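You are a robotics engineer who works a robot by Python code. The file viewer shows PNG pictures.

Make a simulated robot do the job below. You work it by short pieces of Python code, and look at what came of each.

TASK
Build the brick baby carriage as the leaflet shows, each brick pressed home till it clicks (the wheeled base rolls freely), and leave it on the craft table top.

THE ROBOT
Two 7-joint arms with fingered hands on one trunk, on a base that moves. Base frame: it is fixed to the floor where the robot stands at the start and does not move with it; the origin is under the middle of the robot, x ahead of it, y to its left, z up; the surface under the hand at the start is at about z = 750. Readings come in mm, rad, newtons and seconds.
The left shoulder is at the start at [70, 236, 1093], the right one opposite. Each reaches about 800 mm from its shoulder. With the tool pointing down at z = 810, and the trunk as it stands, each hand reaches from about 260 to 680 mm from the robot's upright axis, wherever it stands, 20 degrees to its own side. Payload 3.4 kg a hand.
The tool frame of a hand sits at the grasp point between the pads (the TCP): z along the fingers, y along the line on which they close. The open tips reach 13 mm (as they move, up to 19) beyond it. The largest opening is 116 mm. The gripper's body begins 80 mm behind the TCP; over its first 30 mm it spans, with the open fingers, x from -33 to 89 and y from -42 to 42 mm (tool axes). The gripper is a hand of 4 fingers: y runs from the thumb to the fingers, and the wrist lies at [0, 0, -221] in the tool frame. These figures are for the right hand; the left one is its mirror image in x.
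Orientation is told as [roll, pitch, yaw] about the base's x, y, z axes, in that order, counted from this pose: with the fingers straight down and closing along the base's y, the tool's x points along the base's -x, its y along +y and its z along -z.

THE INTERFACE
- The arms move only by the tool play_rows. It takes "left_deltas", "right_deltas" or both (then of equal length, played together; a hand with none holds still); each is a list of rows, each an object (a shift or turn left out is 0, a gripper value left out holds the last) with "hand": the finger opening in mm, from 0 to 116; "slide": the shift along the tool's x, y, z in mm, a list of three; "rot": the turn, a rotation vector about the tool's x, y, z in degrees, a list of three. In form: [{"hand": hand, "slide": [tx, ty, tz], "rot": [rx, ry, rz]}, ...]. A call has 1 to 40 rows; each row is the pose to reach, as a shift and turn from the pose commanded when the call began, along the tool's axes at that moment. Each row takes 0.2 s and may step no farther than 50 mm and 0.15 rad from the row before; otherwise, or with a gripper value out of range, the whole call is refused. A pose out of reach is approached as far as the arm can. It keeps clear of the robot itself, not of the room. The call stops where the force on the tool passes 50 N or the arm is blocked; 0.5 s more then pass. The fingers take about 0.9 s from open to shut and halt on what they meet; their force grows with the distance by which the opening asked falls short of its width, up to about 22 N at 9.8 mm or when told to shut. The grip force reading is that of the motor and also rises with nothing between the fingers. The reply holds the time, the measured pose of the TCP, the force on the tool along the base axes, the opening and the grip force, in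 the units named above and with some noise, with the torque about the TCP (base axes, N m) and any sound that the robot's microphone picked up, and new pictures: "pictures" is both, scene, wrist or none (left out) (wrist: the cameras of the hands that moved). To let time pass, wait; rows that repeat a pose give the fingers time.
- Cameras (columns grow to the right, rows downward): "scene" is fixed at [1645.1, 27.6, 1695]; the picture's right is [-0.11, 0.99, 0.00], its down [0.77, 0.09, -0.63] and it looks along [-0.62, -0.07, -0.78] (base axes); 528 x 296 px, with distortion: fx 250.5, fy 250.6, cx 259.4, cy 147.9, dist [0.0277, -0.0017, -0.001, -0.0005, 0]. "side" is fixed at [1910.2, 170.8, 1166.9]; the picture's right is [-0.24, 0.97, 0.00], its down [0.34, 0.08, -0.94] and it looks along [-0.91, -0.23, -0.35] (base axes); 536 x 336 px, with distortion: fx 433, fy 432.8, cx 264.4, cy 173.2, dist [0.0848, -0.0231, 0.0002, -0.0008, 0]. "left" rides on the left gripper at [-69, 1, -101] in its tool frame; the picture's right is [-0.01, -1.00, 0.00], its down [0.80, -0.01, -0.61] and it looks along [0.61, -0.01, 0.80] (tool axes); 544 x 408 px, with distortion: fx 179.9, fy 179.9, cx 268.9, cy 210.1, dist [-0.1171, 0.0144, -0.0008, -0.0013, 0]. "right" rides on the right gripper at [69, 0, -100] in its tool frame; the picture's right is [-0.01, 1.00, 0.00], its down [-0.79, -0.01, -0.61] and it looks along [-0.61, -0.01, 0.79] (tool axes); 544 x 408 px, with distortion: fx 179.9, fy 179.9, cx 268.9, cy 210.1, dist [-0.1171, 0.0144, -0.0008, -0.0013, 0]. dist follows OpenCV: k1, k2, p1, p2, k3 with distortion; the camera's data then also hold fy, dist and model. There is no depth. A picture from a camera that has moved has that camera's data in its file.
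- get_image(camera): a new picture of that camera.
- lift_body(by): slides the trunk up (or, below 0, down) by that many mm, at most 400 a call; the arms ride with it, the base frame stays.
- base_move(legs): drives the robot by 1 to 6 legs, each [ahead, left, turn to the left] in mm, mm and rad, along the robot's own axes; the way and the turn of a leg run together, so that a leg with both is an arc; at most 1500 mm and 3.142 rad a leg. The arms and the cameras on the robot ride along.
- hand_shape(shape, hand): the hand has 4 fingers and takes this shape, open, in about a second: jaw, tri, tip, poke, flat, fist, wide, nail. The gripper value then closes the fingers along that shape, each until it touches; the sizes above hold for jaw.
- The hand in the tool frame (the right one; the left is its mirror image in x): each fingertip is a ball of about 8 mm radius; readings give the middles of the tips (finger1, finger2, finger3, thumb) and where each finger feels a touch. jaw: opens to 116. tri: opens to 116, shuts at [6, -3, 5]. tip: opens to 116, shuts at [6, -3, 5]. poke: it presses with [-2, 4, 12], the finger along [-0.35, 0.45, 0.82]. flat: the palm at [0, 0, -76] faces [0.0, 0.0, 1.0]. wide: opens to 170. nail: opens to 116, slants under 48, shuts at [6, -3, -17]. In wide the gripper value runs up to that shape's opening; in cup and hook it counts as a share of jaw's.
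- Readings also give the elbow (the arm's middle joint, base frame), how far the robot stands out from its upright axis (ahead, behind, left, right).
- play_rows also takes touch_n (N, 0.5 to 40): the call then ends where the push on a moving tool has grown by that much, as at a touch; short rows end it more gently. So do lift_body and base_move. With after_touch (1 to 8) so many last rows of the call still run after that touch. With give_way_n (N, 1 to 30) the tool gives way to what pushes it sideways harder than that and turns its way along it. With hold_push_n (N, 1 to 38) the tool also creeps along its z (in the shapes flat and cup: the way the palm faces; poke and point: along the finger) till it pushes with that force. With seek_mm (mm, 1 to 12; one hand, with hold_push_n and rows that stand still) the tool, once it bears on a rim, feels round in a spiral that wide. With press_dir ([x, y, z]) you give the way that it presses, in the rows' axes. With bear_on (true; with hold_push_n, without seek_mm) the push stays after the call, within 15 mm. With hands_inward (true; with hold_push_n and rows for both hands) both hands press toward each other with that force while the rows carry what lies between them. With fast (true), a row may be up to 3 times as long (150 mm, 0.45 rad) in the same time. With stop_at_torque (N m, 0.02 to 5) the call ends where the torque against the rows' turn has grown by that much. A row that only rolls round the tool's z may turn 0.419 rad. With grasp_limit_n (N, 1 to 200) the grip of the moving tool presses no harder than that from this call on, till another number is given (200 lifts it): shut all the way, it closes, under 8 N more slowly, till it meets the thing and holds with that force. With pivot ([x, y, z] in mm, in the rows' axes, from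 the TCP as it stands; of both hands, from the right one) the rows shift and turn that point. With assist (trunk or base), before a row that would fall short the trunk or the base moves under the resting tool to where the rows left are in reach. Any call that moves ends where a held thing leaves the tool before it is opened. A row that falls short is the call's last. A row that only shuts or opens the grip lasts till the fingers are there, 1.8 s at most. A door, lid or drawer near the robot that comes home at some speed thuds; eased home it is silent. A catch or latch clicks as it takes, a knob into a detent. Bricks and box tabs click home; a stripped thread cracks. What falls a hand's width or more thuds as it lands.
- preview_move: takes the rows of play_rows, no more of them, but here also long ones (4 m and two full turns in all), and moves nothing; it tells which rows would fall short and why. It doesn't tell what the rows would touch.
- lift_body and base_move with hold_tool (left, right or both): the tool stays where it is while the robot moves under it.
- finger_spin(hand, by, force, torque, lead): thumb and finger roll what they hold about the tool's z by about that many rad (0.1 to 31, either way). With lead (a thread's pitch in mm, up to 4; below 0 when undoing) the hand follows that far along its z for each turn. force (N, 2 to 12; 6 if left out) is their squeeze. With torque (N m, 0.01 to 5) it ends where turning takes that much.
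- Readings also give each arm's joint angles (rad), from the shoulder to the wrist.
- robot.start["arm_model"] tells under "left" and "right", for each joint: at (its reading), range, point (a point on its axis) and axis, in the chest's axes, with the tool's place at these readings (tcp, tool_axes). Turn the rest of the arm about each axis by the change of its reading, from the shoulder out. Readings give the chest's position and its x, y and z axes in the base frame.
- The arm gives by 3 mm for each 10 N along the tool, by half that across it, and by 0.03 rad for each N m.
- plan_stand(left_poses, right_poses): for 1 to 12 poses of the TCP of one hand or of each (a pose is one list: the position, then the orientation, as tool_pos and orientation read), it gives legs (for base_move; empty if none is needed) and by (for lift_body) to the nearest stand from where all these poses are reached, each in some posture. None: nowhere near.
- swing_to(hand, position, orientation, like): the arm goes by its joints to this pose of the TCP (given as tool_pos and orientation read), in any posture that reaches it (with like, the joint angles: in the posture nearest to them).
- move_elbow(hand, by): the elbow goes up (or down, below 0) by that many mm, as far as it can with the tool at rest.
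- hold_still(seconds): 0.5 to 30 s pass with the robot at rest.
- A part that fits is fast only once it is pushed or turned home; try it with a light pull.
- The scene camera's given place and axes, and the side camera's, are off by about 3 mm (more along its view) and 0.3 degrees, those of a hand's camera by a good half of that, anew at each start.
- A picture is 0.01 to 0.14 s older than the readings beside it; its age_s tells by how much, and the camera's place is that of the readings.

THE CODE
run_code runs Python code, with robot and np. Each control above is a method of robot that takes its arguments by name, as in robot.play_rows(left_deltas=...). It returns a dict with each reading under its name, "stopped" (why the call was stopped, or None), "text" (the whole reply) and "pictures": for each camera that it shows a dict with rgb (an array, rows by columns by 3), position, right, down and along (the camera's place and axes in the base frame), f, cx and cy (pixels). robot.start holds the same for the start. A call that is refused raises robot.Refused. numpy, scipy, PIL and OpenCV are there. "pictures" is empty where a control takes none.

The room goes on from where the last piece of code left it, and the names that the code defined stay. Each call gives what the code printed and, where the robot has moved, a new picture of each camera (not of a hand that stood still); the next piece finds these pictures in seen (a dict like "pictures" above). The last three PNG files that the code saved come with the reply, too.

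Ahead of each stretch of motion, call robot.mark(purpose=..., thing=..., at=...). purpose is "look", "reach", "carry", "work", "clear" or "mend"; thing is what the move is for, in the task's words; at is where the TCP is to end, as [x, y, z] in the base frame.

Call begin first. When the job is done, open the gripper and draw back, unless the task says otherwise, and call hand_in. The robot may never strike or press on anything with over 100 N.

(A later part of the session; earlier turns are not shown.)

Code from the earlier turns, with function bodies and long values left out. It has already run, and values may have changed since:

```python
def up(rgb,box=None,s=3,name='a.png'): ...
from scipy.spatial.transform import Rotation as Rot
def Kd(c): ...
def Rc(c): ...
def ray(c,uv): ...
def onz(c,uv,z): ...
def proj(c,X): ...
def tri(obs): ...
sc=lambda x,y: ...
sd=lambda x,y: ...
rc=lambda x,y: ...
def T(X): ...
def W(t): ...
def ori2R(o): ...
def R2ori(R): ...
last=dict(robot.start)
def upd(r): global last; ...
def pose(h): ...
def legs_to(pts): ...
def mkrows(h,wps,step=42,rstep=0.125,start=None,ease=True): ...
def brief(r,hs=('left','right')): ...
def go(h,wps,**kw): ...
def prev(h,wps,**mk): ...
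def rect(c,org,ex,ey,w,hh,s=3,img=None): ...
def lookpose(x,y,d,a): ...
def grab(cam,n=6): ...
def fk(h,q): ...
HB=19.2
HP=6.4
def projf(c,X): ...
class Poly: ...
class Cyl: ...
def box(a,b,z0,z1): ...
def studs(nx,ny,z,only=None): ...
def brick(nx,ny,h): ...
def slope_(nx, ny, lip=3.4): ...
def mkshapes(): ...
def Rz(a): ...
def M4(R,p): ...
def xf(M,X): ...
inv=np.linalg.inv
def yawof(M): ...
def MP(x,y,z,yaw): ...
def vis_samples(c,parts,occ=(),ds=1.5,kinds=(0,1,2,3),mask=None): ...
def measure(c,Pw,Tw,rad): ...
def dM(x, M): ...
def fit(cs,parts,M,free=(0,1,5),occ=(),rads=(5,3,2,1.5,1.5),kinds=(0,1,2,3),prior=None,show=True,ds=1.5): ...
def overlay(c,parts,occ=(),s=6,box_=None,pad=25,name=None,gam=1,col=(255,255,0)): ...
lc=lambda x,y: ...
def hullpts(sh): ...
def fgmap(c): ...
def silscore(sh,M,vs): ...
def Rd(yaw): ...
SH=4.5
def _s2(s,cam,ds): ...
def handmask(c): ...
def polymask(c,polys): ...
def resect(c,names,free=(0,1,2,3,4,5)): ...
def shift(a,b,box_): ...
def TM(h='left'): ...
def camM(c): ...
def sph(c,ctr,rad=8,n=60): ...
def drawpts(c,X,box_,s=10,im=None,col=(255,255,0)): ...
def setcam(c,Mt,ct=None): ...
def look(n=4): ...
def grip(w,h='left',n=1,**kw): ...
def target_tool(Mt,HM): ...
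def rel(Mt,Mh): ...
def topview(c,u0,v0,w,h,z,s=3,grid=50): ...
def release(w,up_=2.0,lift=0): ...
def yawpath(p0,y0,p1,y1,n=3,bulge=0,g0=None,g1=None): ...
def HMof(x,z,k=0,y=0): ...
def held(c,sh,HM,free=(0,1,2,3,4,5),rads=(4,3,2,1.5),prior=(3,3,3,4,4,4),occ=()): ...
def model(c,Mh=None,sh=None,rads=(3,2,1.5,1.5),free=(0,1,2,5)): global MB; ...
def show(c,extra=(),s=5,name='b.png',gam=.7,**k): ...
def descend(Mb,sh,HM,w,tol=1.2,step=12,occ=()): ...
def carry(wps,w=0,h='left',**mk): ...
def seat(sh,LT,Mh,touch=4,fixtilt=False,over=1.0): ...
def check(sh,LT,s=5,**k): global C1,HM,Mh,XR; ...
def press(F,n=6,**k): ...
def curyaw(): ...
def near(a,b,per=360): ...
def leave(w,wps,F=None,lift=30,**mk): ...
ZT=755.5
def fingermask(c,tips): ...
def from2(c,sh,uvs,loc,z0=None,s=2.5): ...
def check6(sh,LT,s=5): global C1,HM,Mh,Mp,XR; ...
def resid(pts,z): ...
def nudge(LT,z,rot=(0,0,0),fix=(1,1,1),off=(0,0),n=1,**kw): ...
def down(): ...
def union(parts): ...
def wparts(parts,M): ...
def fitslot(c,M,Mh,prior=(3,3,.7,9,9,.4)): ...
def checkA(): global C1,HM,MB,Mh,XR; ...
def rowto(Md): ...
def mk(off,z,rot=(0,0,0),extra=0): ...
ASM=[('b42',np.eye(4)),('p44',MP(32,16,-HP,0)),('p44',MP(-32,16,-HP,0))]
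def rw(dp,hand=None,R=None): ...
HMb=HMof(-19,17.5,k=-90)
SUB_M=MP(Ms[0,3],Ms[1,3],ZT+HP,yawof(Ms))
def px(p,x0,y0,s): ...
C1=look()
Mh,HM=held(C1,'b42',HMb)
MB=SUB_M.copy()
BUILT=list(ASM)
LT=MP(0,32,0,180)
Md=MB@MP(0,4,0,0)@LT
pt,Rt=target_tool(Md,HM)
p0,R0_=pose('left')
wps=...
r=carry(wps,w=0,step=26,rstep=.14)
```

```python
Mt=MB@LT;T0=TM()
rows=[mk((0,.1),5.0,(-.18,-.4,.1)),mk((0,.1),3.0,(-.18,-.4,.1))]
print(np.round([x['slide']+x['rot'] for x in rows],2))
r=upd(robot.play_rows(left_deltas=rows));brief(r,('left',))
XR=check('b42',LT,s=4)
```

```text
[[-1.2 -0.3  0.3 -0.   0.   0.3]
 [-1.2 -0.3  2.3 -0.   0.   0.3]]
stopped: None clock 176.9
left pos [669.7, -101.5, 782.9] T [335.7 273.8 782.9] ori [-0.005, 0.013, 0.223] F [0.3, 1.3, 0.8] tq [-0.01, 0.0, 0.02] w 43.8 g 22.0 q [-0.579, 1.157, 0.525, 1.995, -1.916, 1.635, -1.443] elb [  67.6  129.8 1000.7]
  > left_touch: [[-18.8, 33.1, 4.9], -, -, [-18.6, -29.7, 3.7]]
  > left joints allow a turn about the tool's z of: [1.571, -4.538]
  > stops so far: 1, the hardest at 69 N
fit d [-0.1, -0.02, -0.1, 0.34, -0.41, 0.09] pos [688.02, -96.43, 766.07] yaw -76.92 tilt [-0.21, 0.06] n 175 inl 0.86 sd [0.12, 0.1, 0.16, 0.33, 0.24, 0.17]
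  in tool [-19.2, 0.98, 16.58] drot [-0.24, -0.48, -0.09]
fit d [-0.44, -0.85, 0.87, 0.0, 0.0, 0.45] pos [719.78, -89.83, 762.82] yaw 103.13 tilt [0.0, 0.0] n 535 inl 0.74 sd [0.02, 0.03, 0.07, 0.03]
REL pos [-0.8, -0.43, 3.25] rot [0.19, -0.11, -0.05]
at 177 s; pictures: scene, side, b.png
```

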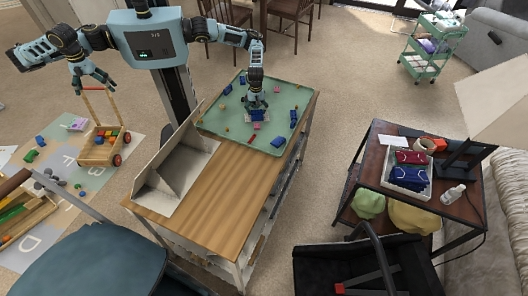

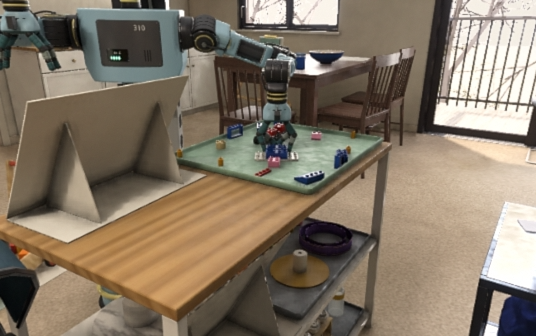

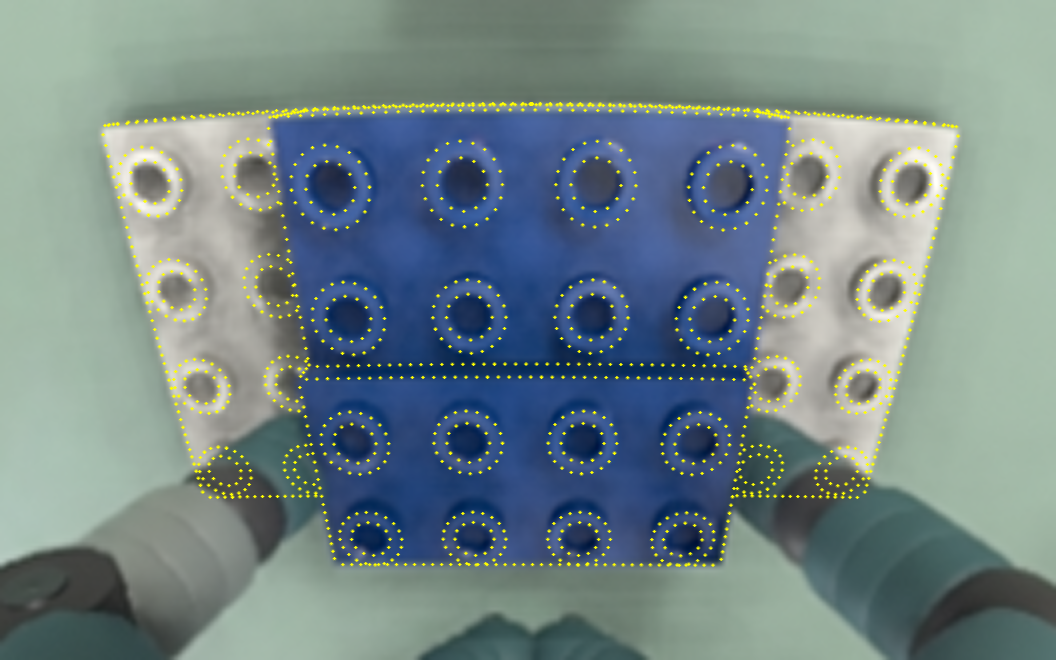

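```python
T0=TM()
rows=[mk((-.2,-.2),4.6,(.19,-.1,0)),mk((0.1,-.1),4.4,(.19,-.1,0)),mk((0.1,-.1),3.0,(.19,-.1,0))]
print(np.round([x['slide']+x['rot'] for x in rows],2))
r=upd(robot.play_rows(left_deltas=rows));brief(r,('left',))
XR=check('b42',LT,s=4)
```

```text
[[-0.2 -0.6 -1.4 -0.   0.  -0.1]
 [-0.3 -0.9 -1.1 -0.   0.  -0.1]
 [-0.3 -0.9  0.2 -0.   0.  -0.1]]
stopped: None clock 178.1
left pos [670.5, -101.7, 781.9] T [336.5 273.8 781.9] ori [-0.004, 0.009, 0.224] F [-1.4, -0.2, 2.4] tq [0.02, -0.04, 0.01] w 43.8 g 22.0 q [-0.578, 1.161, 0.517, 1.995, -1.916, 1.632, -1.438] elb [ 69.5 129.5 995.7]
  > left_touch: [[-18.8, 33.7, 5.4], -, -, [-19.2, -29.8, 4.2]]
  > left joints allow a turn about the tool's z of: [1.571, -4.538]
  > stops so far: 1, the hardest at 69 N
fit d [0.2, 0.07, 0.37, -0.05, -0.04, 0.11] pos [689.07, -96.5, 765.51] yaw -76.75 tilt [-0.46, 0.0] n 170 inl 0.78 sd [0.14, 0.11, 0.18, 0.33, 0.26, 0.18]
  in tool [-19.41, 1.01, 16.21] drot [0.06, -0.02, -0.11]
fit d [0.83, 0.67, -0.14, 0.0, 0.0, 0.13] pos [720.61, -89.16, 762.68] yaw 103.26 tilt [0.0, 0.0] n 532 inl 0.82 sd [0.02, 0.03, 0.07, 0.03]
REL pos [-0.09, -0.39, 2.83] rot [0.44, -0.11, -0.02]
at 178 s; pictures: scene, side, b.png
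```

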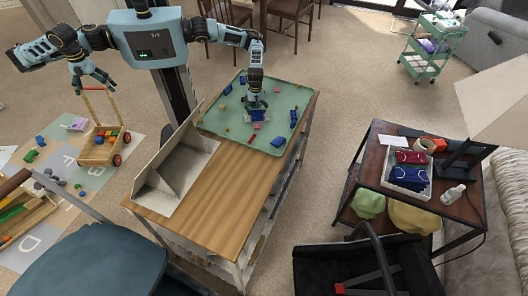

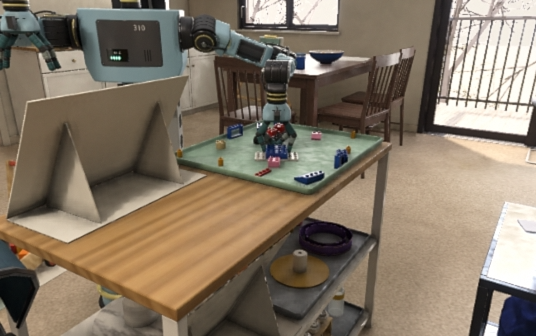

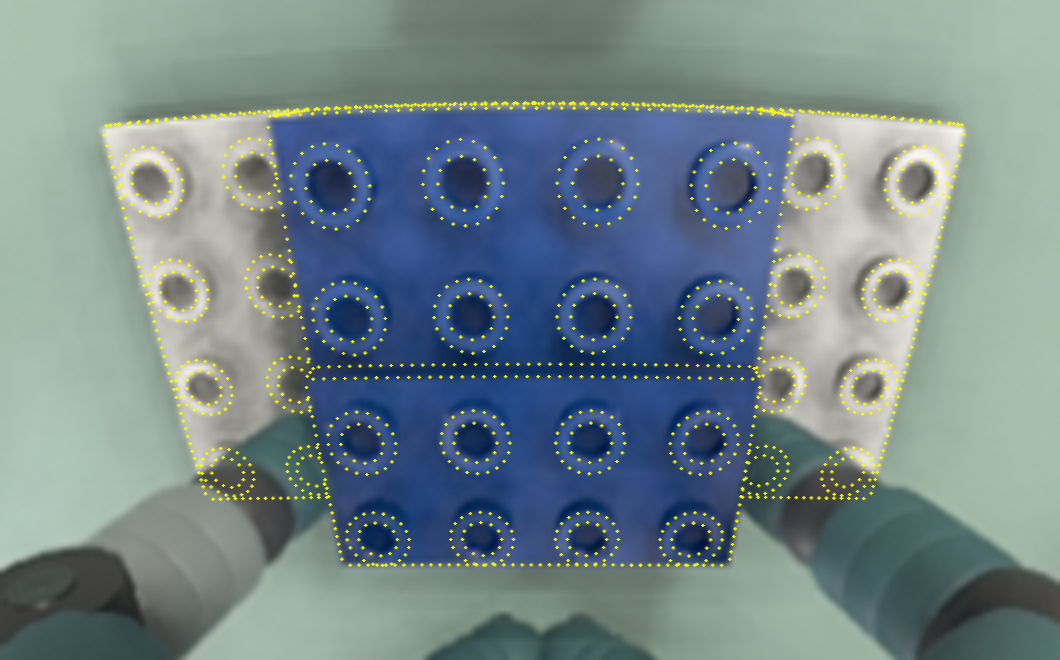

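```python
robot.mark(purpose='work',thing='press second blue 2x4 brick home',at=[670.5,-101.7,777])
ok=press(28,8,press_dir=down());print(ok)
XR=check('b42',LT,s=4)
```

```text
stopped: None clock 179.9
left pos [670.3, -104.1, 779.9] T [337.1 271.5 779.9] ori [0.002, -0.007, 0.225] F [-4.7, 0.5, 27.7] tq [0.18, -0.39, 0.06] w 43.1 g 21.9 q [-0.583, 1.15, 0.511, 1.995, -1.934, 1.607, -1.442] elb [ 69.2 127.7 996.3]
  > left_mean force: [-2.69, 1.02, 20.19]
  > left_touch: [[-18.3, 35.6, 4.7], -, -, [-18.6, -30.9, 5.5]]
  > right_mean force: [0.18, -0.21, -0.01]
  > left joints allow a turn about the tool's z of: [1.571, -4.712]
  > stops so far: 1, the hardest at 69 N
[[-19.2, 39.1, 4.4], [19.2, 5.9, -1.6], [18.6, -5.0, -2.0], [-18.3, -33.8, 4.0]]
False
fit d [-0.6, 1.16, 1.56, -0.56, 1.2, -0.14] pos [688.5, -97.57, 765.39] yaw -76.84 tilt [-0.07, 0.02] n 162 inl 0.82 sd [0.14, 0.11, 0.17, 0.34, 0.26, 0.17]
  in tool [-19.09, 2.28, 14.65] drot [0.28, 1.3, 0.14]
fit d [-0.69, -0.99, 0.5, 0.0, 0.0, 0.04] pos [719.92, -90.16, 763.18] yaw 103.31 tilt [0.0, 0.0] n 519 inl 0.82 sd [0.02, 0.03, 0.07, 0.03]
REL pos [-0.02, -0.29, 2.21] rot [0.06, -0.04, -0.15]
at 180 s; pictures: scene, right, side, b.png
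```

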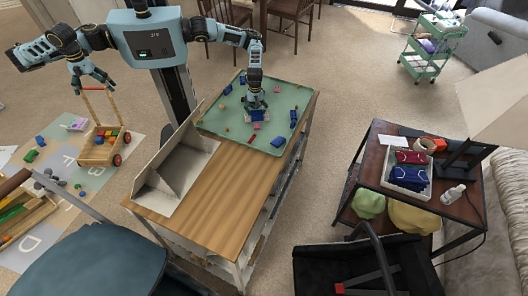

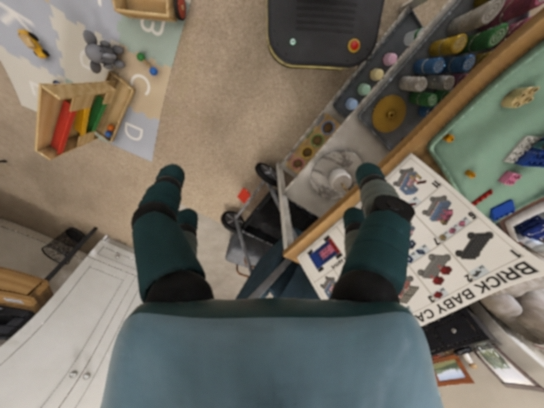

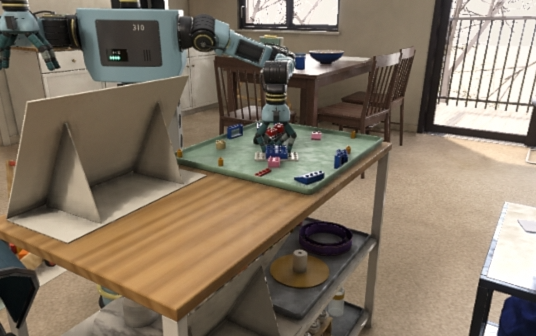

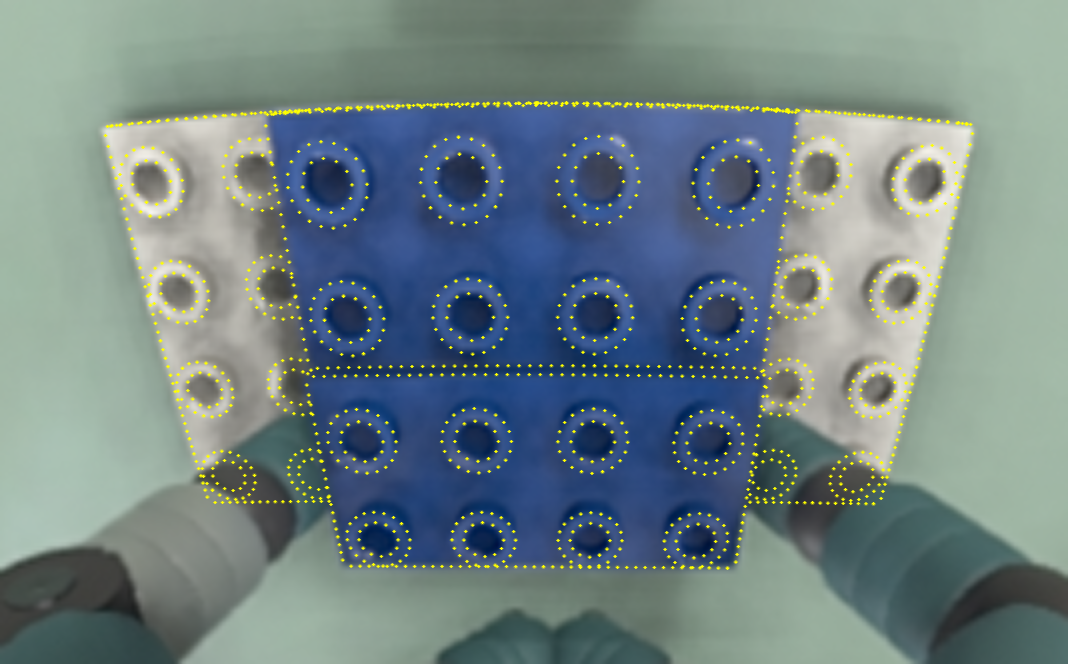

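```python
KZ=.42
def cmdpose():
    p,R=pose('left');F=np.array(last['left_force']);return p-np.array([0,0,KZ*max(0,F[2]-.5)]),R
def leave2(w,wps,lift=26,play={},**mk):
    """unload and open together, rise, go on"""
    pm,R=pose('left');pc,_=cmdpose();u=pm[2]-pc[2]
    def rw(dz): return {'slide':[float(x) for x in R.T@np.array([0,0,dz])],'hand':float(w)}
    pre=[rw(u*.8+.3),rw(u+1.5)]
    last['left_gripper_width']=w
    rows=mkrows('left',[(pm+[0,0,lift],R,w)]+wps,start=(pm+[0,0,1.5],R),**mk)
    off=R.T@(pm+[0,0,1.5]-pc)
    for x in rows:x['slide']=[float(a) for a in np.array(x['slide'])+off]
    r=upd(robot.play_rows(left_deltas=pre+rows,**play));brief(r,('left',));return r
Mseat=MB@LT
# fingertip press pose: front pair over the brick's middle line, tip bottoms 3 mm over the studs
HP_=HMof(-19,HB+SH+13+3,k=-90)
pt,Rt=target_tool(Mseat@MP(0,0,2.2,0),HP_);print(pt,pose('left')[0])
robot.mark(purpose='work',thing='press second blue 2x4 brick home from above',at=[float(x) for x in pt-[0,0,8]])
r=leave2(74,[(pt+[0,0,3],Rt,40),(pt+[0,0,1.5],Rt,16),(pt,Rt,16)],lift=25,step=14)
print(r['left_fingertips'])
C1=look();Mq=fit(C1,BUILT+[('b42',LT@MP(0,0,2,0))],MB,free=(0,1,2,5),rads=(3,2,1.5))
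print('tips in brick',np.round(xf(inv(Mq@LT)@TM(),np.array(r['left_fingertips'])),1))
overlay(C1,wparts(BUILT+[('b42',LT@MP(0,0,2,0))],Mq),s=4,name='b.png',gam=.8)
```

```text
[ 670.3 -101.9  805.1] [ 670.3 -104.1  779.9]
stopped: None clock 181.7
left pos [670.6, -99.4, 804.1] T [335.9 276.  804.1] ori [-0.005, 0.012, 0.222] F [0.7, 0.1, 0.4] tq [-0.03, 0.06, 0.02] w 23.9 g 0.9 q [-0.569, 1.168, 0.576, 2.007, -1.885, 1.695, -1.44] elb [  70.2  133.3 1001.5]
  > left joints allow a turn about the tool's z of: [1.571, -4.538]
  > stops so far: 1, the hardest at 69 N
[[-18.9, 26.3, 5.0], [19.4, 19.1, 4.5], [19.1, -19.2, 4.4], [-18.2, -20.3, 4.5]]
fit d [0.36, 1.59, -0.62, 0.0, 0.0, -0.24] pos [720.28, -88.57, 762.57] yaw 103.06 tilt [0.0, 0.0] n 697 inl 0.64 sd [0.02, 0.03, 0.07, 0.03]
tips in brick [[-26.8   0.2  36.2]
 [-19.9 -38.2  37.2]
 [ 18.4 -38.1  37.5]
 [ 19.8  -0.8  36.9]]
at 182 s; pictures: scene, right, left, side, b.png
```

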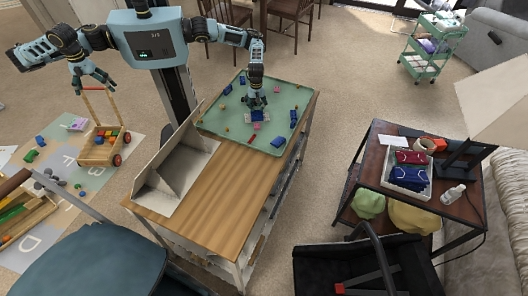

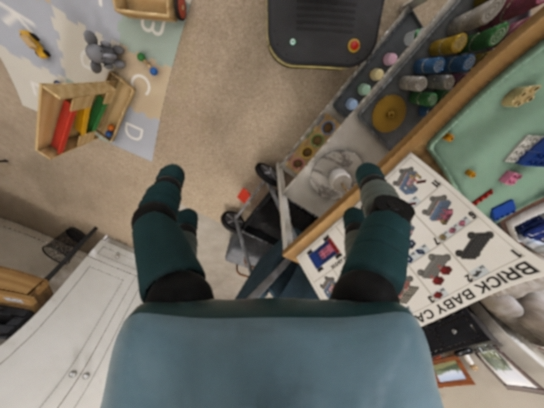

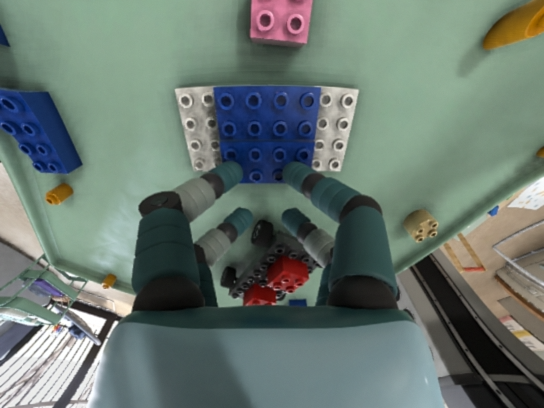

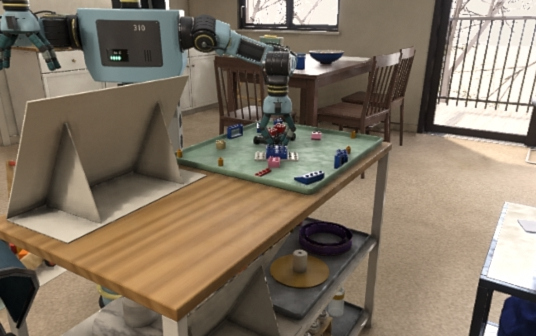

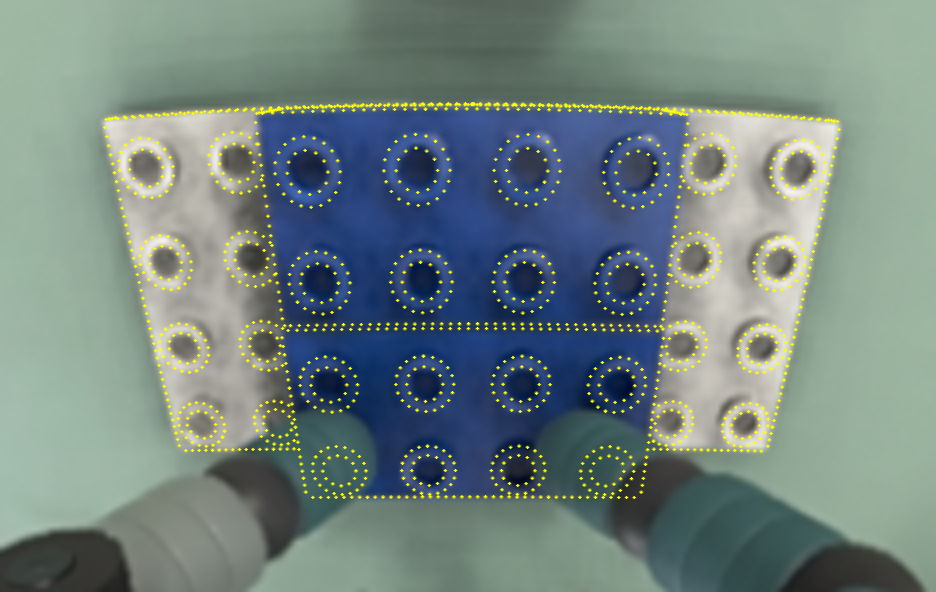

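```python
r=upd(robot.play_rows(left_deltas=[{'hand':16,'slide':[0,0,1.5]},{'hand':16,'slide':[0,0,4]}]));brief(r,('left',));print(r['left_fingertips'])
ok=press(38,8,press_dir=down());print(ok)
C1=look();Ma=fit(C1,BUILT,Mq,free=(0,1,2,5),rads=(3,2,1.5),occ=[('b42',Mq@LT)]);Mh=fit(C1,'b42',Ma@LT,free=(0,1,2,3,4,5),rads=(2,1.5),prior=(1,1,3,3,3,1));rel(Ma@LT,Mh)
print('tips in brick',np.round(xf(inv(Ma@LT)@TM(),np.array(last['left_fingertips'])),1))
overlay(C1,wparts(BUILT,Ma)+[('b42',Mh)],s=4,name='b.png',gam=.8)
```

```text
stopped: None clock 182.6
left pos [670.5, -98.5, 799.5] T [335.5 276.9 799.5] ori [-0.005, 0.012, 0.222] F [0.4, -0.2, 0.2] tq [0.0, -0.03, -0.01] w 15.1 g 0.0 q [-0.571, 1.166, 0.567, 2.004, -1.89, 1.684, -1.442] elb [ 73.5 131.7 998.7]
  > left_touch: [[-13.7, 20.8, 11.7], -, -, -]
  > left joints allow a turn about the tool's z of: [1.571, -4.538]
  > stops so far: 1, the hardest at 69 N
[[-18.9, 15.9, 4.9], [19.4, 15.7, 5.3], [18.7, -16.4, 4.5], [-17.6, -16.4, 5.3]]
stopped: None clock 184.5
left pos [671.3, -100.6, 791.7] T [337.  275.1 791.7] ori [0.004, -0.008, 0.222] F [-3.1, -1.3, 35.2] tq [0.1, -0.58, -0.02] w 17.7 g 5.9 q [-0.576, 1.159, 0.545, 1.995, -1.915, 1.641, -1.447] elb [ 68.8 128.2 996.9]
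  > left_mean force: [-2.27, 0.19, 24.41]
  > left_touch: [[-17.5, 16.1, 10.6], -, -, [-17.0, -15.1, 11.0]]
  > right_mean force: [-0.12, 0.01, 0.02]
  > left joints allow a turn about the tool's z of: [1.571, -4.712]
  > heard: click
  > stops so far: 1, the hardest at 69 N
[[-18.6, 14.8, 2.9], [18.8, 9.0, 2.7], [18.6, -8.9, 2.1], [-18.0, -14.6, 2.2]]
True
fit d [-0.24, 0.29, -1.2, 0.0, 0.0, -0.07] pos [720.04, -88.28, 761.37] yaw 103.00 tilt [0.0, 0.0] n 569 inl 0.83 sd [0.02, 0.03, 0.07, 0.03]
fit d [-0.57, -0.08, -0.75, 0.62, -0.11, 0.12] pos [688.29, -95.56, 760.62] yaw -76.88 tilt [-0.11, -0.62] n 109 inl 0.74 sd [0.14, 0.16, 0.23, 0.54, 0.34, 0.22]
REL pos [-0.05, -0.57, -0.75] rot [0.25, 0.58, 0.12]
tips in brick [[-13.7   0.4  27.6]
 [ -8.1 -37.   27.5]
 [  9.8 -36.9  28. ]
 [ 15.7  -0.3  28.2]]
at 184 s; pictures: scene, right, left, side, b.png
```

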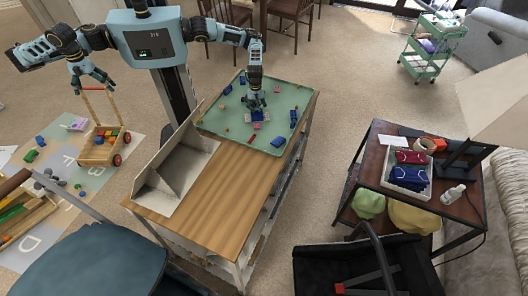

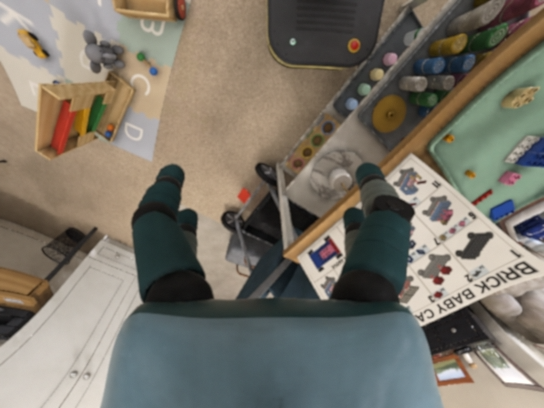

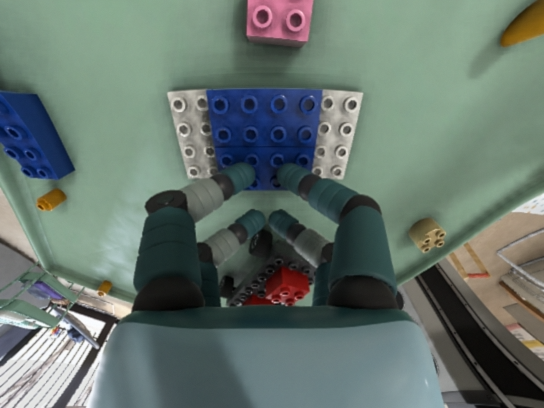

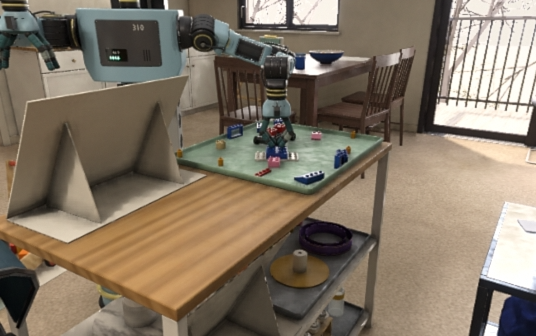

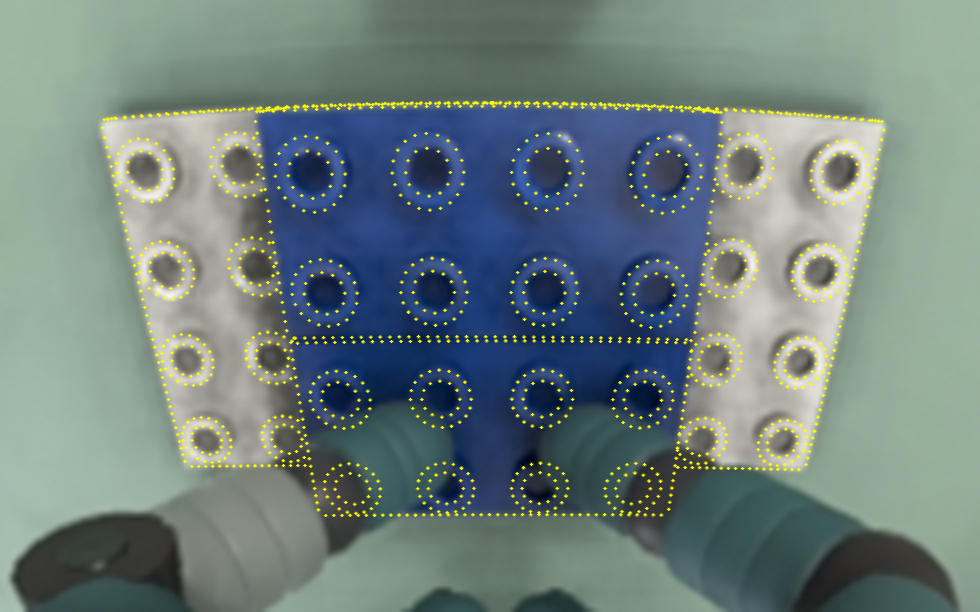

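```python
rows=[{'rot':[a,0,0]} for a in (0,1.2,1.8,0,-1.2,-1.8,0)]
r=upd(robot.play_rows(left_deltas=rows,hold_push_n=38,press_dir=down(),pivot=[-19,0,11]));brief(r,('left',));print(r['left_fingertips'])
```

```text
stopped: None clock 186.3
left pos [671.5, -101.0, 791.2] T [337.3 274.8 791.2] ori [0.005, -0.014, 0.222] F [-1.7, -2.2, 38.3] tq [0.1, -0.63, 0.01] w 17.8 g 4.4 q [-0.579, 1.154, 0.546, 1.998, -1.918, 1.635, -1.449] elb [ 69.5 129.9 994.2]
  > left_touch: [[-15.9, 14.5, 9.3], -, -, [-16.7, -14.0, 11.4]]
  > left joints allow a turn about the tool's z of: [1.571, -4.712]
  > stops so far: 1, the hardest at 69 N
[[-19.6, 15.3, 1.8], [18.8, 9.0, 2.7], [19.3, -8.6, 3.0], [-18.0, -13.0, 1.5]]
at 186 s; pictures: scene, side
```

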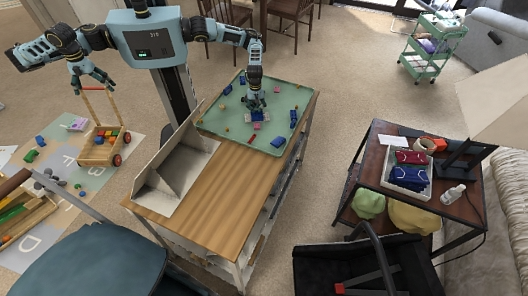

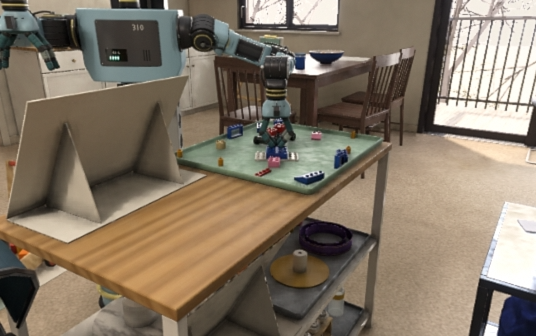

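```python
MB=Ma.copy();BUILT=BUILT+[('b42',LT)]
def tippose(P,yaw,pitch,tip=(-19,0,5)):
    R=Rd(yaw)@Rot.from_euler('y',pitch,degrees=True).as_matrix();return P-R@np.array(tip,float),R
yw=yawof(MB)-90
P=xf(MB,np.array([0,0,HB+8.5+6.]))
pt,Rt=tippose(P,yw,10);p0,R0_=pose('left');print(pt,p0)
robot.mark(purpose='mend',thing='press first blue 2x4 brick home again',at=[float(x) for x in pt-[0,0,7]])
r=leave2(16,[((p0+pt)/2+[0,0,9],Rd(yw)@Rot.from_euler('y',6,degrees=True).as_matrix(),16),(pt+[0,0,2],Rt,16),(pt-[0,0,1],Rt,16)],lift=9,step=12,rstep=.07)
C1=look();Mq=fit(C1,BUILT,MB,free=(0,1,2,5),rads=(3,2,1.5))
print('tips in brick',np.round(xf(inv(Mq)@TM(),np.array(r['left_fingertips'])),1))
```

```text
[702.7 -92.3 803.3] [ 671.5 -101.   791.2]
stopped: stopped in row 6 (left hand): the held thing left the tool; the commanded pose is now the measured one clock 187.7
left pos [676.4, -99.9, 802.2] T [341.6 277.4 802.2] ori [-0.013, 0.049, 0.221] F [0.0, -0.5, -0.4] tq [-0.02, 0.01, 0.03] w 15.7 g 0.1 q [-0.518, 1.237, 0.487, 1.96, -1.841, 1.677, -1.419] elb [  79.4  142.  1012.1]
  > left joints allow a turn about the tool's z of: [1.571, -4.538]
  > stops so far: 1, the hardest at 69 N
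  > stopped in row 6 (left hand): the held thing left the tool; the commanded pose is now the measured one
fit d [1.35, 0.02, 1.74, 0.0, 0.0, -0.15] pos [721.39, -88.27, 763.11] yaw 102.85 tilt [0.0, 0.0] n 696 inl 0.66 sd [0.02, 0.03, 0.07, 0.04]
tips in brick [[ 14.8  27.1  32.7]
 [ 14.8  65.4  35.2]
 [-15.5  66.   35.2]
 [-17.   28.9  33.3]]
at 188 s; pictures: scene, right, left, side
```

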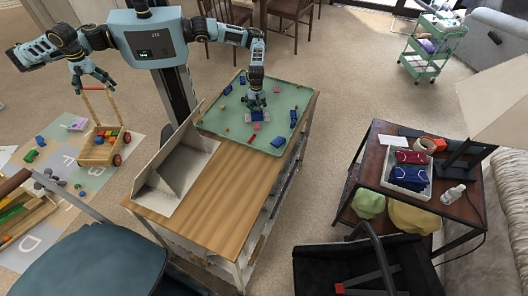

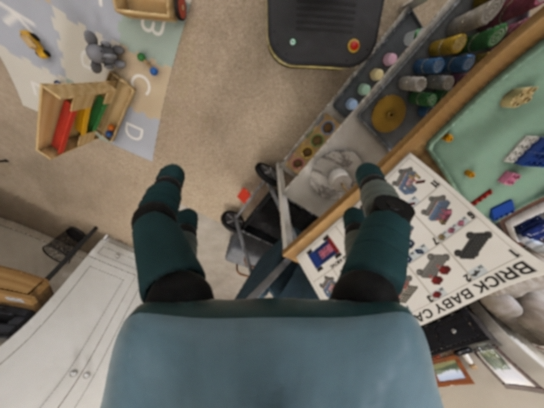

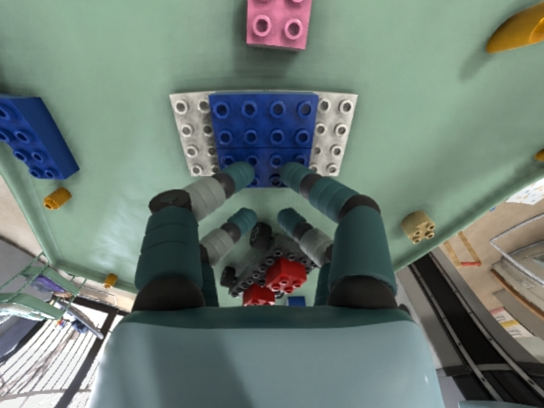

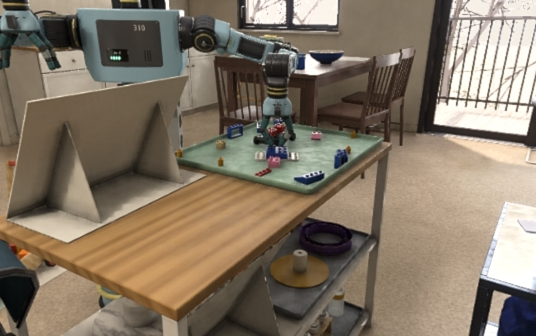

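```python
P=xf(Mq,np.array([0,0,HB+8.5+5.]));pt,Rt=tippose(P,yw,10);p0,R0_=pose('left')
r=go('left',[((p0+pt)/2+[0,0,2],Rd(yw)@Rot.from_euler('y',7,degrees=True).as_matrix()),(pt+[0,0,1],Rt),(pt-[0,0,1],Rt)],step=12,rstep=.07,ease=False)
C1=look();Mq=fit(C1,BUILT,Mq,free=(0,1,2,5),rads=(3,2,1.5))
tp=xf(inv(Mq)@TM(),np.array(r['left_fingertips']));print('tips in brick',np.round(tp,1))
if abs(tp[0,1]+tp[3,1])/2<2.5 and abs(tp[0,0]+tp[3,0])/2<2.5:
    ok=press(38,9,press_dir=down());print(ok)
```

```text
stopped: None clock 188.9
left pos [704.0, -90.7, 801.5] T [364.9 294.8 801.5] ori [0.006, 0.174, 0.228] F [-0.3, 0.2, 0.2] tq [-0.05, -0.04, -0.02] w 16.1 g 0.1 q [-0.565, 1.834, 0.194, 1.763, -1.384, 1.325, -1.382] elb [ 145.5  187.1 1138.8]
  > left joints allow a turn about the tool's z of: [1.571, -4.712]
  > stops so far: 1, the hardest at 69 N
fit d [1.33, 0.43, -1.14, 0.0, 0.0, 2.59] pos [722.72, -87.84, 761.97] yaw 105.44 tilt [0.0, 0.0] n 492 inl 0.81 sd [0.05, 0.04, 0.09, 0.04]
tips in brick [[ 17.8  -0.3  31.1]
 [ 19.1  37.4  38.4]
 [-12.6  38.6  37.9]
 [-13.9   2.7  31.3]]
stopped: None clock 191.3
left pos [706.6, -93.8, 796.8] T [368.3 292.7 796.8] ori [0.008, 0.145, 0.226] F [-7.6, -1.6, 36.0] tq [0.12, -0.69, -0.07] w 18.6 g 5.6 q [-0.604, 1.84, 0.204, 1.759, -1.391, 1.272, -1.384] elb [ 147.6  190.  1137.3]
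  > left_mean force: [-4.58, -0.97, 28.02]
  > left_touch: [[-22.1, 14.5, 11.4], -, -, [-23.4, -13.4, 11.7]]
  > right_mean force: [0.04, -0.02, 0.08]
  > left joints allow a turn about the tool's z of: [1.571, -4.712]
  > heard: click
  > stops so far: 1, the hardest at 69 N
[[-19.0, 14.3, 1.9], [19.1, 9.2, 2.0], [19.7, -8.8, 2.1], [-18.4, -10.8, 2.2]]
True
at 191 s; pictures: scene, right, left, side
```

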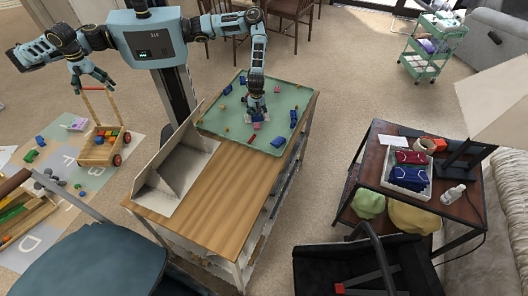

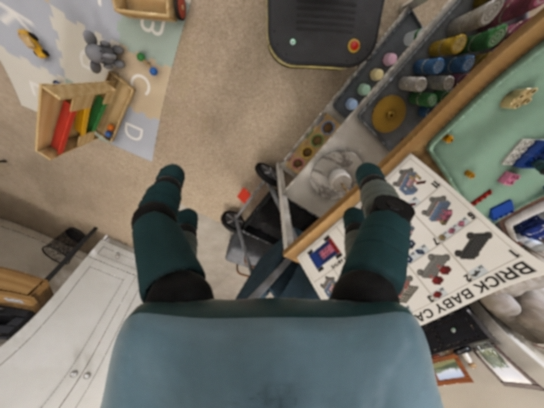

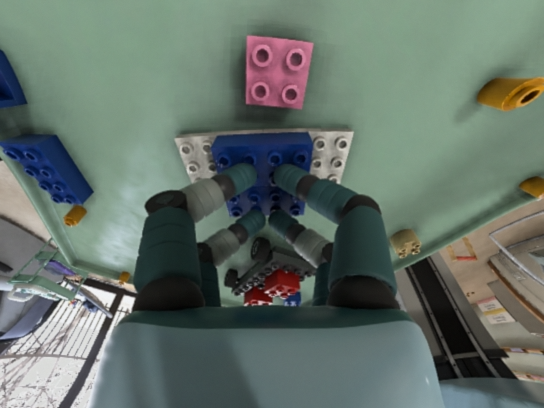

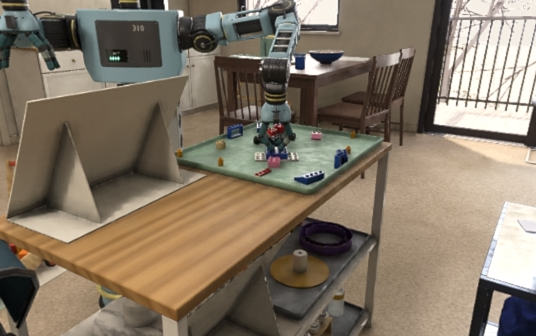

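```python
C1=look();Mq=fit(C1,BUILT,Mq,free=(0,1,2,5),rads=(3,2,1.5))
# body frame: middle of the joined plates, z = plates' top
BODY=[('p44',MP(32,0,-HP,0)),('p44',MP(-32,0,-HP,0)),('b42',MP(0,16,0,0)),('b42',MP(0,-16,0,0))]
Mbody=Mq@MP(0,16,0,0);Mbody[2,3]=ZT+HP
HMb=HMof(0,18.2,k=90)
pt,Rt=target_tool(Mbody,HMb);print(pt)
robot.mark(purpose='reach',thing='white plates, by the two blue bricks',at=[float(x) for x in pt])
r=leave2(24,[(pt+[0,0,27],Rt,70),(pt+[0,0,24],Rt,80),(pt+[0,0,17],Rt,80)],lift=9,step=7,rstep=.07)
C1=look();Mbody=fit(C1,BODY,Mbody,free=(0,1,2,5),rads=(4,3,2,1.5));print(r['left_fingertips'],np.round((inv(TM())@Mbody)[:3,3],1))
overlay(C1,wparts(BODY,Mbody),s=4,name='b.png',gam=.8)
```

```text
fit d [0.58, 0.5, 1.07, 0.0, 0.0, 0.24] pos [723.3, -87.34, 763.04] yaw 105.68 tilt [0.0, 0.0] n 439 inl 0.85 sd [0.05, 0.04, 0.09, 0.04]
[707.9 -91.7 780.1]
stopped: None clock 193.4
left pos [705.4, -89.5, 795.1] T [365.8 296.4 795.1] ori [-0.005, 0.027, 0.27] F [0.4, 0.6, 0.4] tq [0.03, -0.01, -0.01] w 81.8 g 0.1 q [-0.387, 1.412, 0.265, 1.864, -1.742, 1.517, -1.34] elb [  97.8  164.4 1046. ]
  > left joints allow a turn about the tool's z of: [1.571, -4.538]
  > stops so far: 1, the hardest at 69 N
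fit d [0.03, -1.74, -2.38, 0.0, 0.0, -3.21] pos [707.92, -93.4, 759.52] yaw 102.46 tilt [0.0, 0.0] n 567 inl 0.61 sd [0.05, 0.06, 0.12, 0.05]
[[-18.7, 48.3, 4.8], [19.6, 46.6, 5.1], [19.1, -47.3, 4.9], [-18.7, -48.2, 5.0]] [-2.3 -4.3 35.6]
at 193 s; pictures: scene, right, left, side, b.png
```

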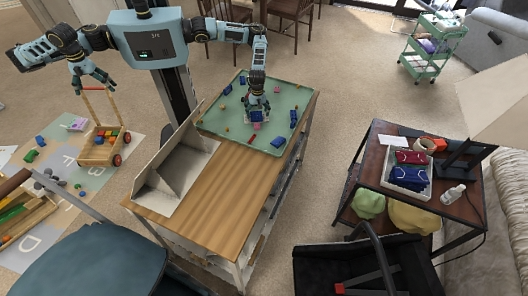

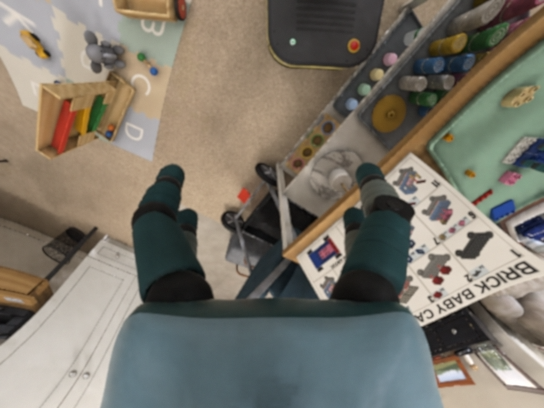

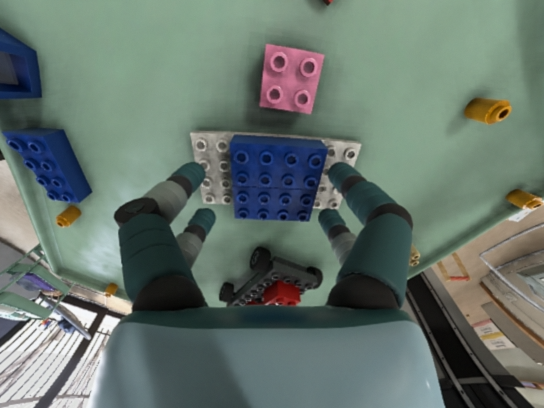

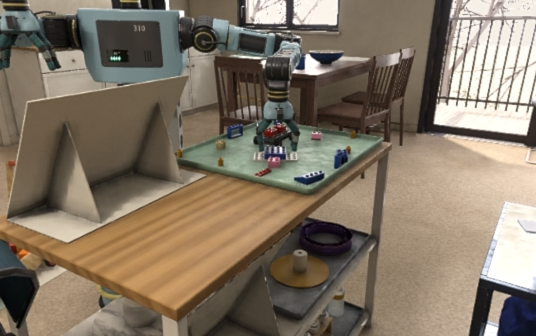

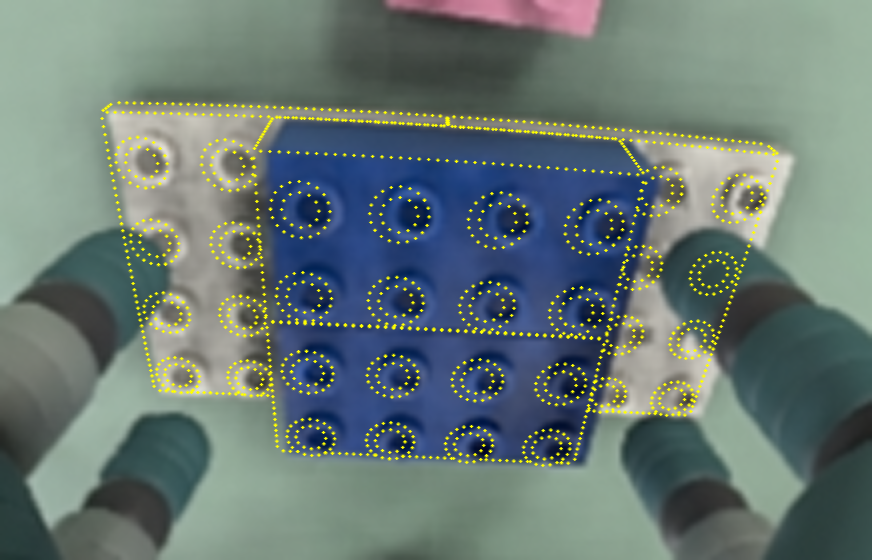

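```python
def score(c,parts,M,occ=()):
    if isinstance(parts,str): parts=[(parts,np.eye(4))]
    Pw,Tw,K=vis_samples(c,wparts(parts,M),occ,1.5,(0,1,4));m,n,w=measure(c,Pw,Tw,1.5);r=((projf(c,Pw)-m)*n).sum(1)
    return (w*np.exp(-(r/.6)**2)).sum()/max(len(w),1)
def rfit(c,parts,M,occ=(),d=3.5,free=(0,1,2,5),yaws=(0,)):
    best=None
    for dx,dy in ((0,0),(d,0),(-d,0),(0,d),(0,-d),(d,d),(-d,d),(d,-d),(-d,-d)):
      for a in yaws:
        N=M@MP(dx,dy,0,a)
        try: N=fit(c,parts,N,occ=occ,free=[f for f in free if f!=2],rads=(4,2.5,1.5),show=False,ds=2.5)
        except Exception: continue
        s=score(c,parts,N,occ)
        if best is None or s>best[0]: best=(s,N)
    N=fit(c,parts,best[1],occ=occ,free=free,rads=(2,1.5,1.5));print('score %.2f'%score(c,parts,N,occ));return N
Mbody[2,3]=ZT+HP
Mbody=rfit(C1,BODY,Mbody);print(np.round((inv(TM())@Mbody)[:3,3],1))
overlay(C1,wparts(BODY,Mbody),s=4,name='b.png',gam=.8)
```

```text
fit d [-0.38, -0.14, -1.13, 0.0, 0.0, 0.0] pos [708.77, -95.5, 760.77] yaw 102.42 tilt [0.0, 0.0] n 687 inl 0.78 sd [0.04, 0.03, 0.08, 0.04]
score 0.66
[-2.6 -6.5 34.3]
at 193 s; pictures: b.png
```

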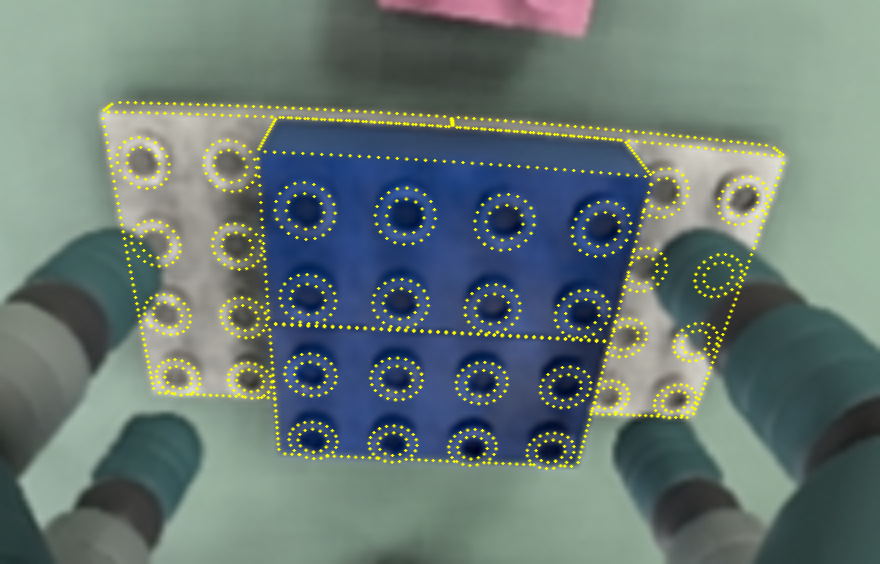

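```python
pt,Rt=target_tool(Mbody,HMb)
r=go('left',[(pt+[0,0,9],Rt,78),(pt,Rt,78)],step=7,rstep=.04,ease=False)
C1=look();Mbody=fit(C1,BODY,Mbody,free=(0,1,2,5),rads=(4,3,2,1.5));print(r['left_fingertips'],np.round((inv(TM())@Mbody)[:3,3],1))
overlay(C1,wparts(BODY,Mbody),s=4,name='b.png',gam=.8)
```

```text
stopped: None clock 194.6
left pos [710.5, -93.3, 780.4] T [371.9 294.4 780.4] ori [0.006, 0.0, 0.223] F [0.2, 0.2, 0.6] tq [0.03, -0.01, 0.02] w 79.1 g 0.0 q [-0.394, 1.407, 0.223, 1.883, -1.777, 1.45, -1.363] elb [  94.9  165.5 1044.6]
  > left joints allow a turn about the tool's z of: [1.571, -4.538]
  > stops so far: 1, the hardest at 69 N
fit d [1.14, 1.03, 1.39, 0.0, 0.0, 0.18] pos [709.9, -94.47, 762.16] yaw 102.61 tilt [0.0, 0.0] n 630 inl 0.75 sd [0.04, 0.03, 0.07, 0.04]
[[-19.2, 47.0, 4.8], [19.6, 46.6, 5.1], [19.2, -46.3, 5.2], [-18.7, -47.3, 5.2]] [ 0.8 -1.1 18.2]
at 195 s; pictures: scene, left, side, b.png
```

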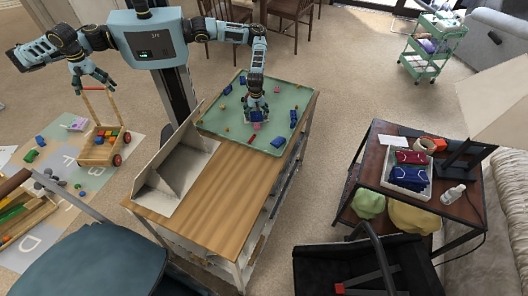

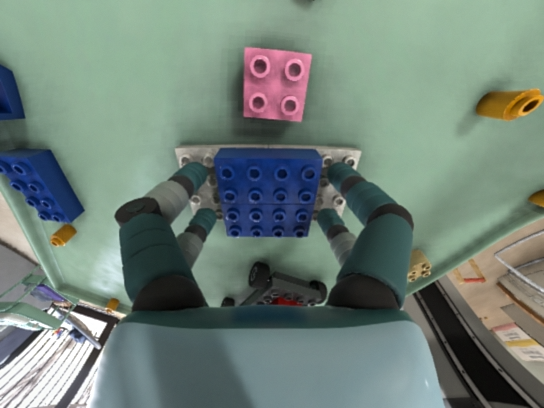

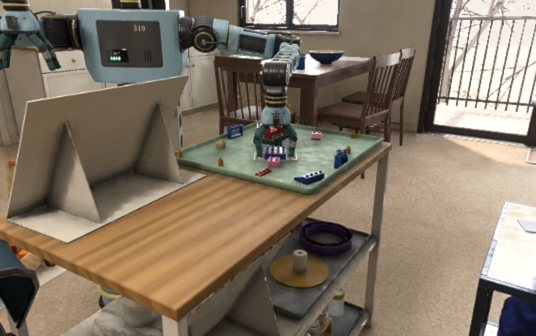

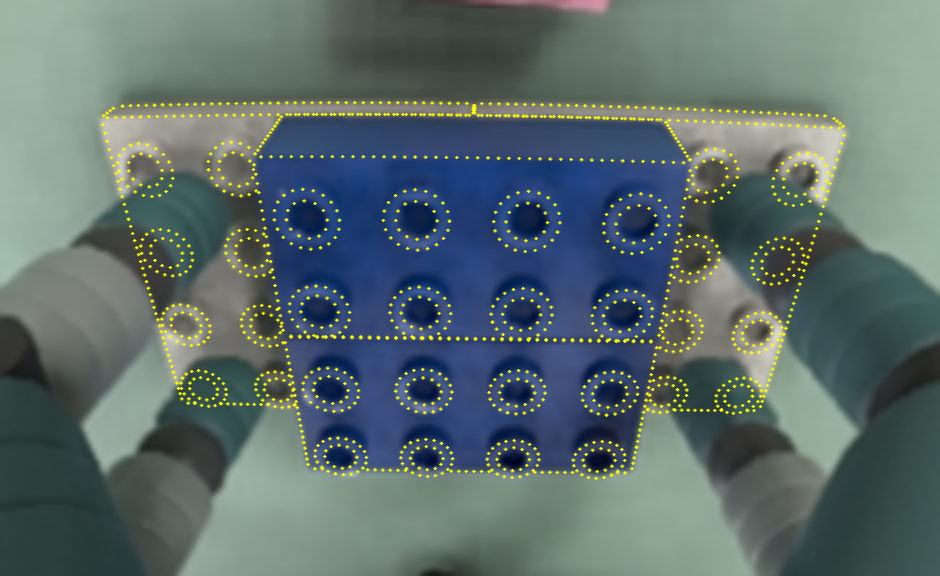

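```python
r=grip(48)
C1=look();Mh,HM=held(C1,BODY,inv(TM())@Mbody)
overlay(C1,wparts(BODY,Mh),s=4,name='b.png',gam=.8)
```

```text
stopped: None clock 196.0
left pos [710.2, -93.7, 780.4] T [371.7 293.9 780.4] ori [0.004, 0.0, 0.223] F [-0.1, 0.4, -0.5] tq [-0.02, 0.02, -0.04] w 56.8 g 19.9 q [-0.394, 1.405, 0.223, 1.883, -1.777, 1.452, -1.363] elb [  94.9  165.5 1044.6]
  > left_mean force: [-0.14, -0.2, 0.5]
  > left_touch: [[-19.4, 34.0, 5.2], [19.5, 32.6, 5.1], [19.2, -32.1, 6.0], [-18.8, -31.4, 4.1]]
  > right_mean force: [-0.07, 0.19, -0.09]
  > left joints allow a turn about the tool's z of: [1.571, -4.538]
  > stops so far: 1, the hardest at 69 N
[[-19.1, 38.2, 5.4], [19.4, 37.8, 5.2], [18.9, -36.3, 4.2], [-18.8, -36.8, 3.9]]
fit d [-0.67, 1.25, 0.06, 0.46, -0.2, 0.33] pos [709.24, -93.22, 762.22] yaw 102.94 tilt [-0.2, -0.46] n 540 inl 0.79 sd [0.05, 0.05, 0.09, 0.13, 0.11, 0.06]
  in tool [0.83, 0.61, 18.18] drot [-0.4, -0.29, -0.33]
at 196 s; pictures: scene, left, side, b.png
```

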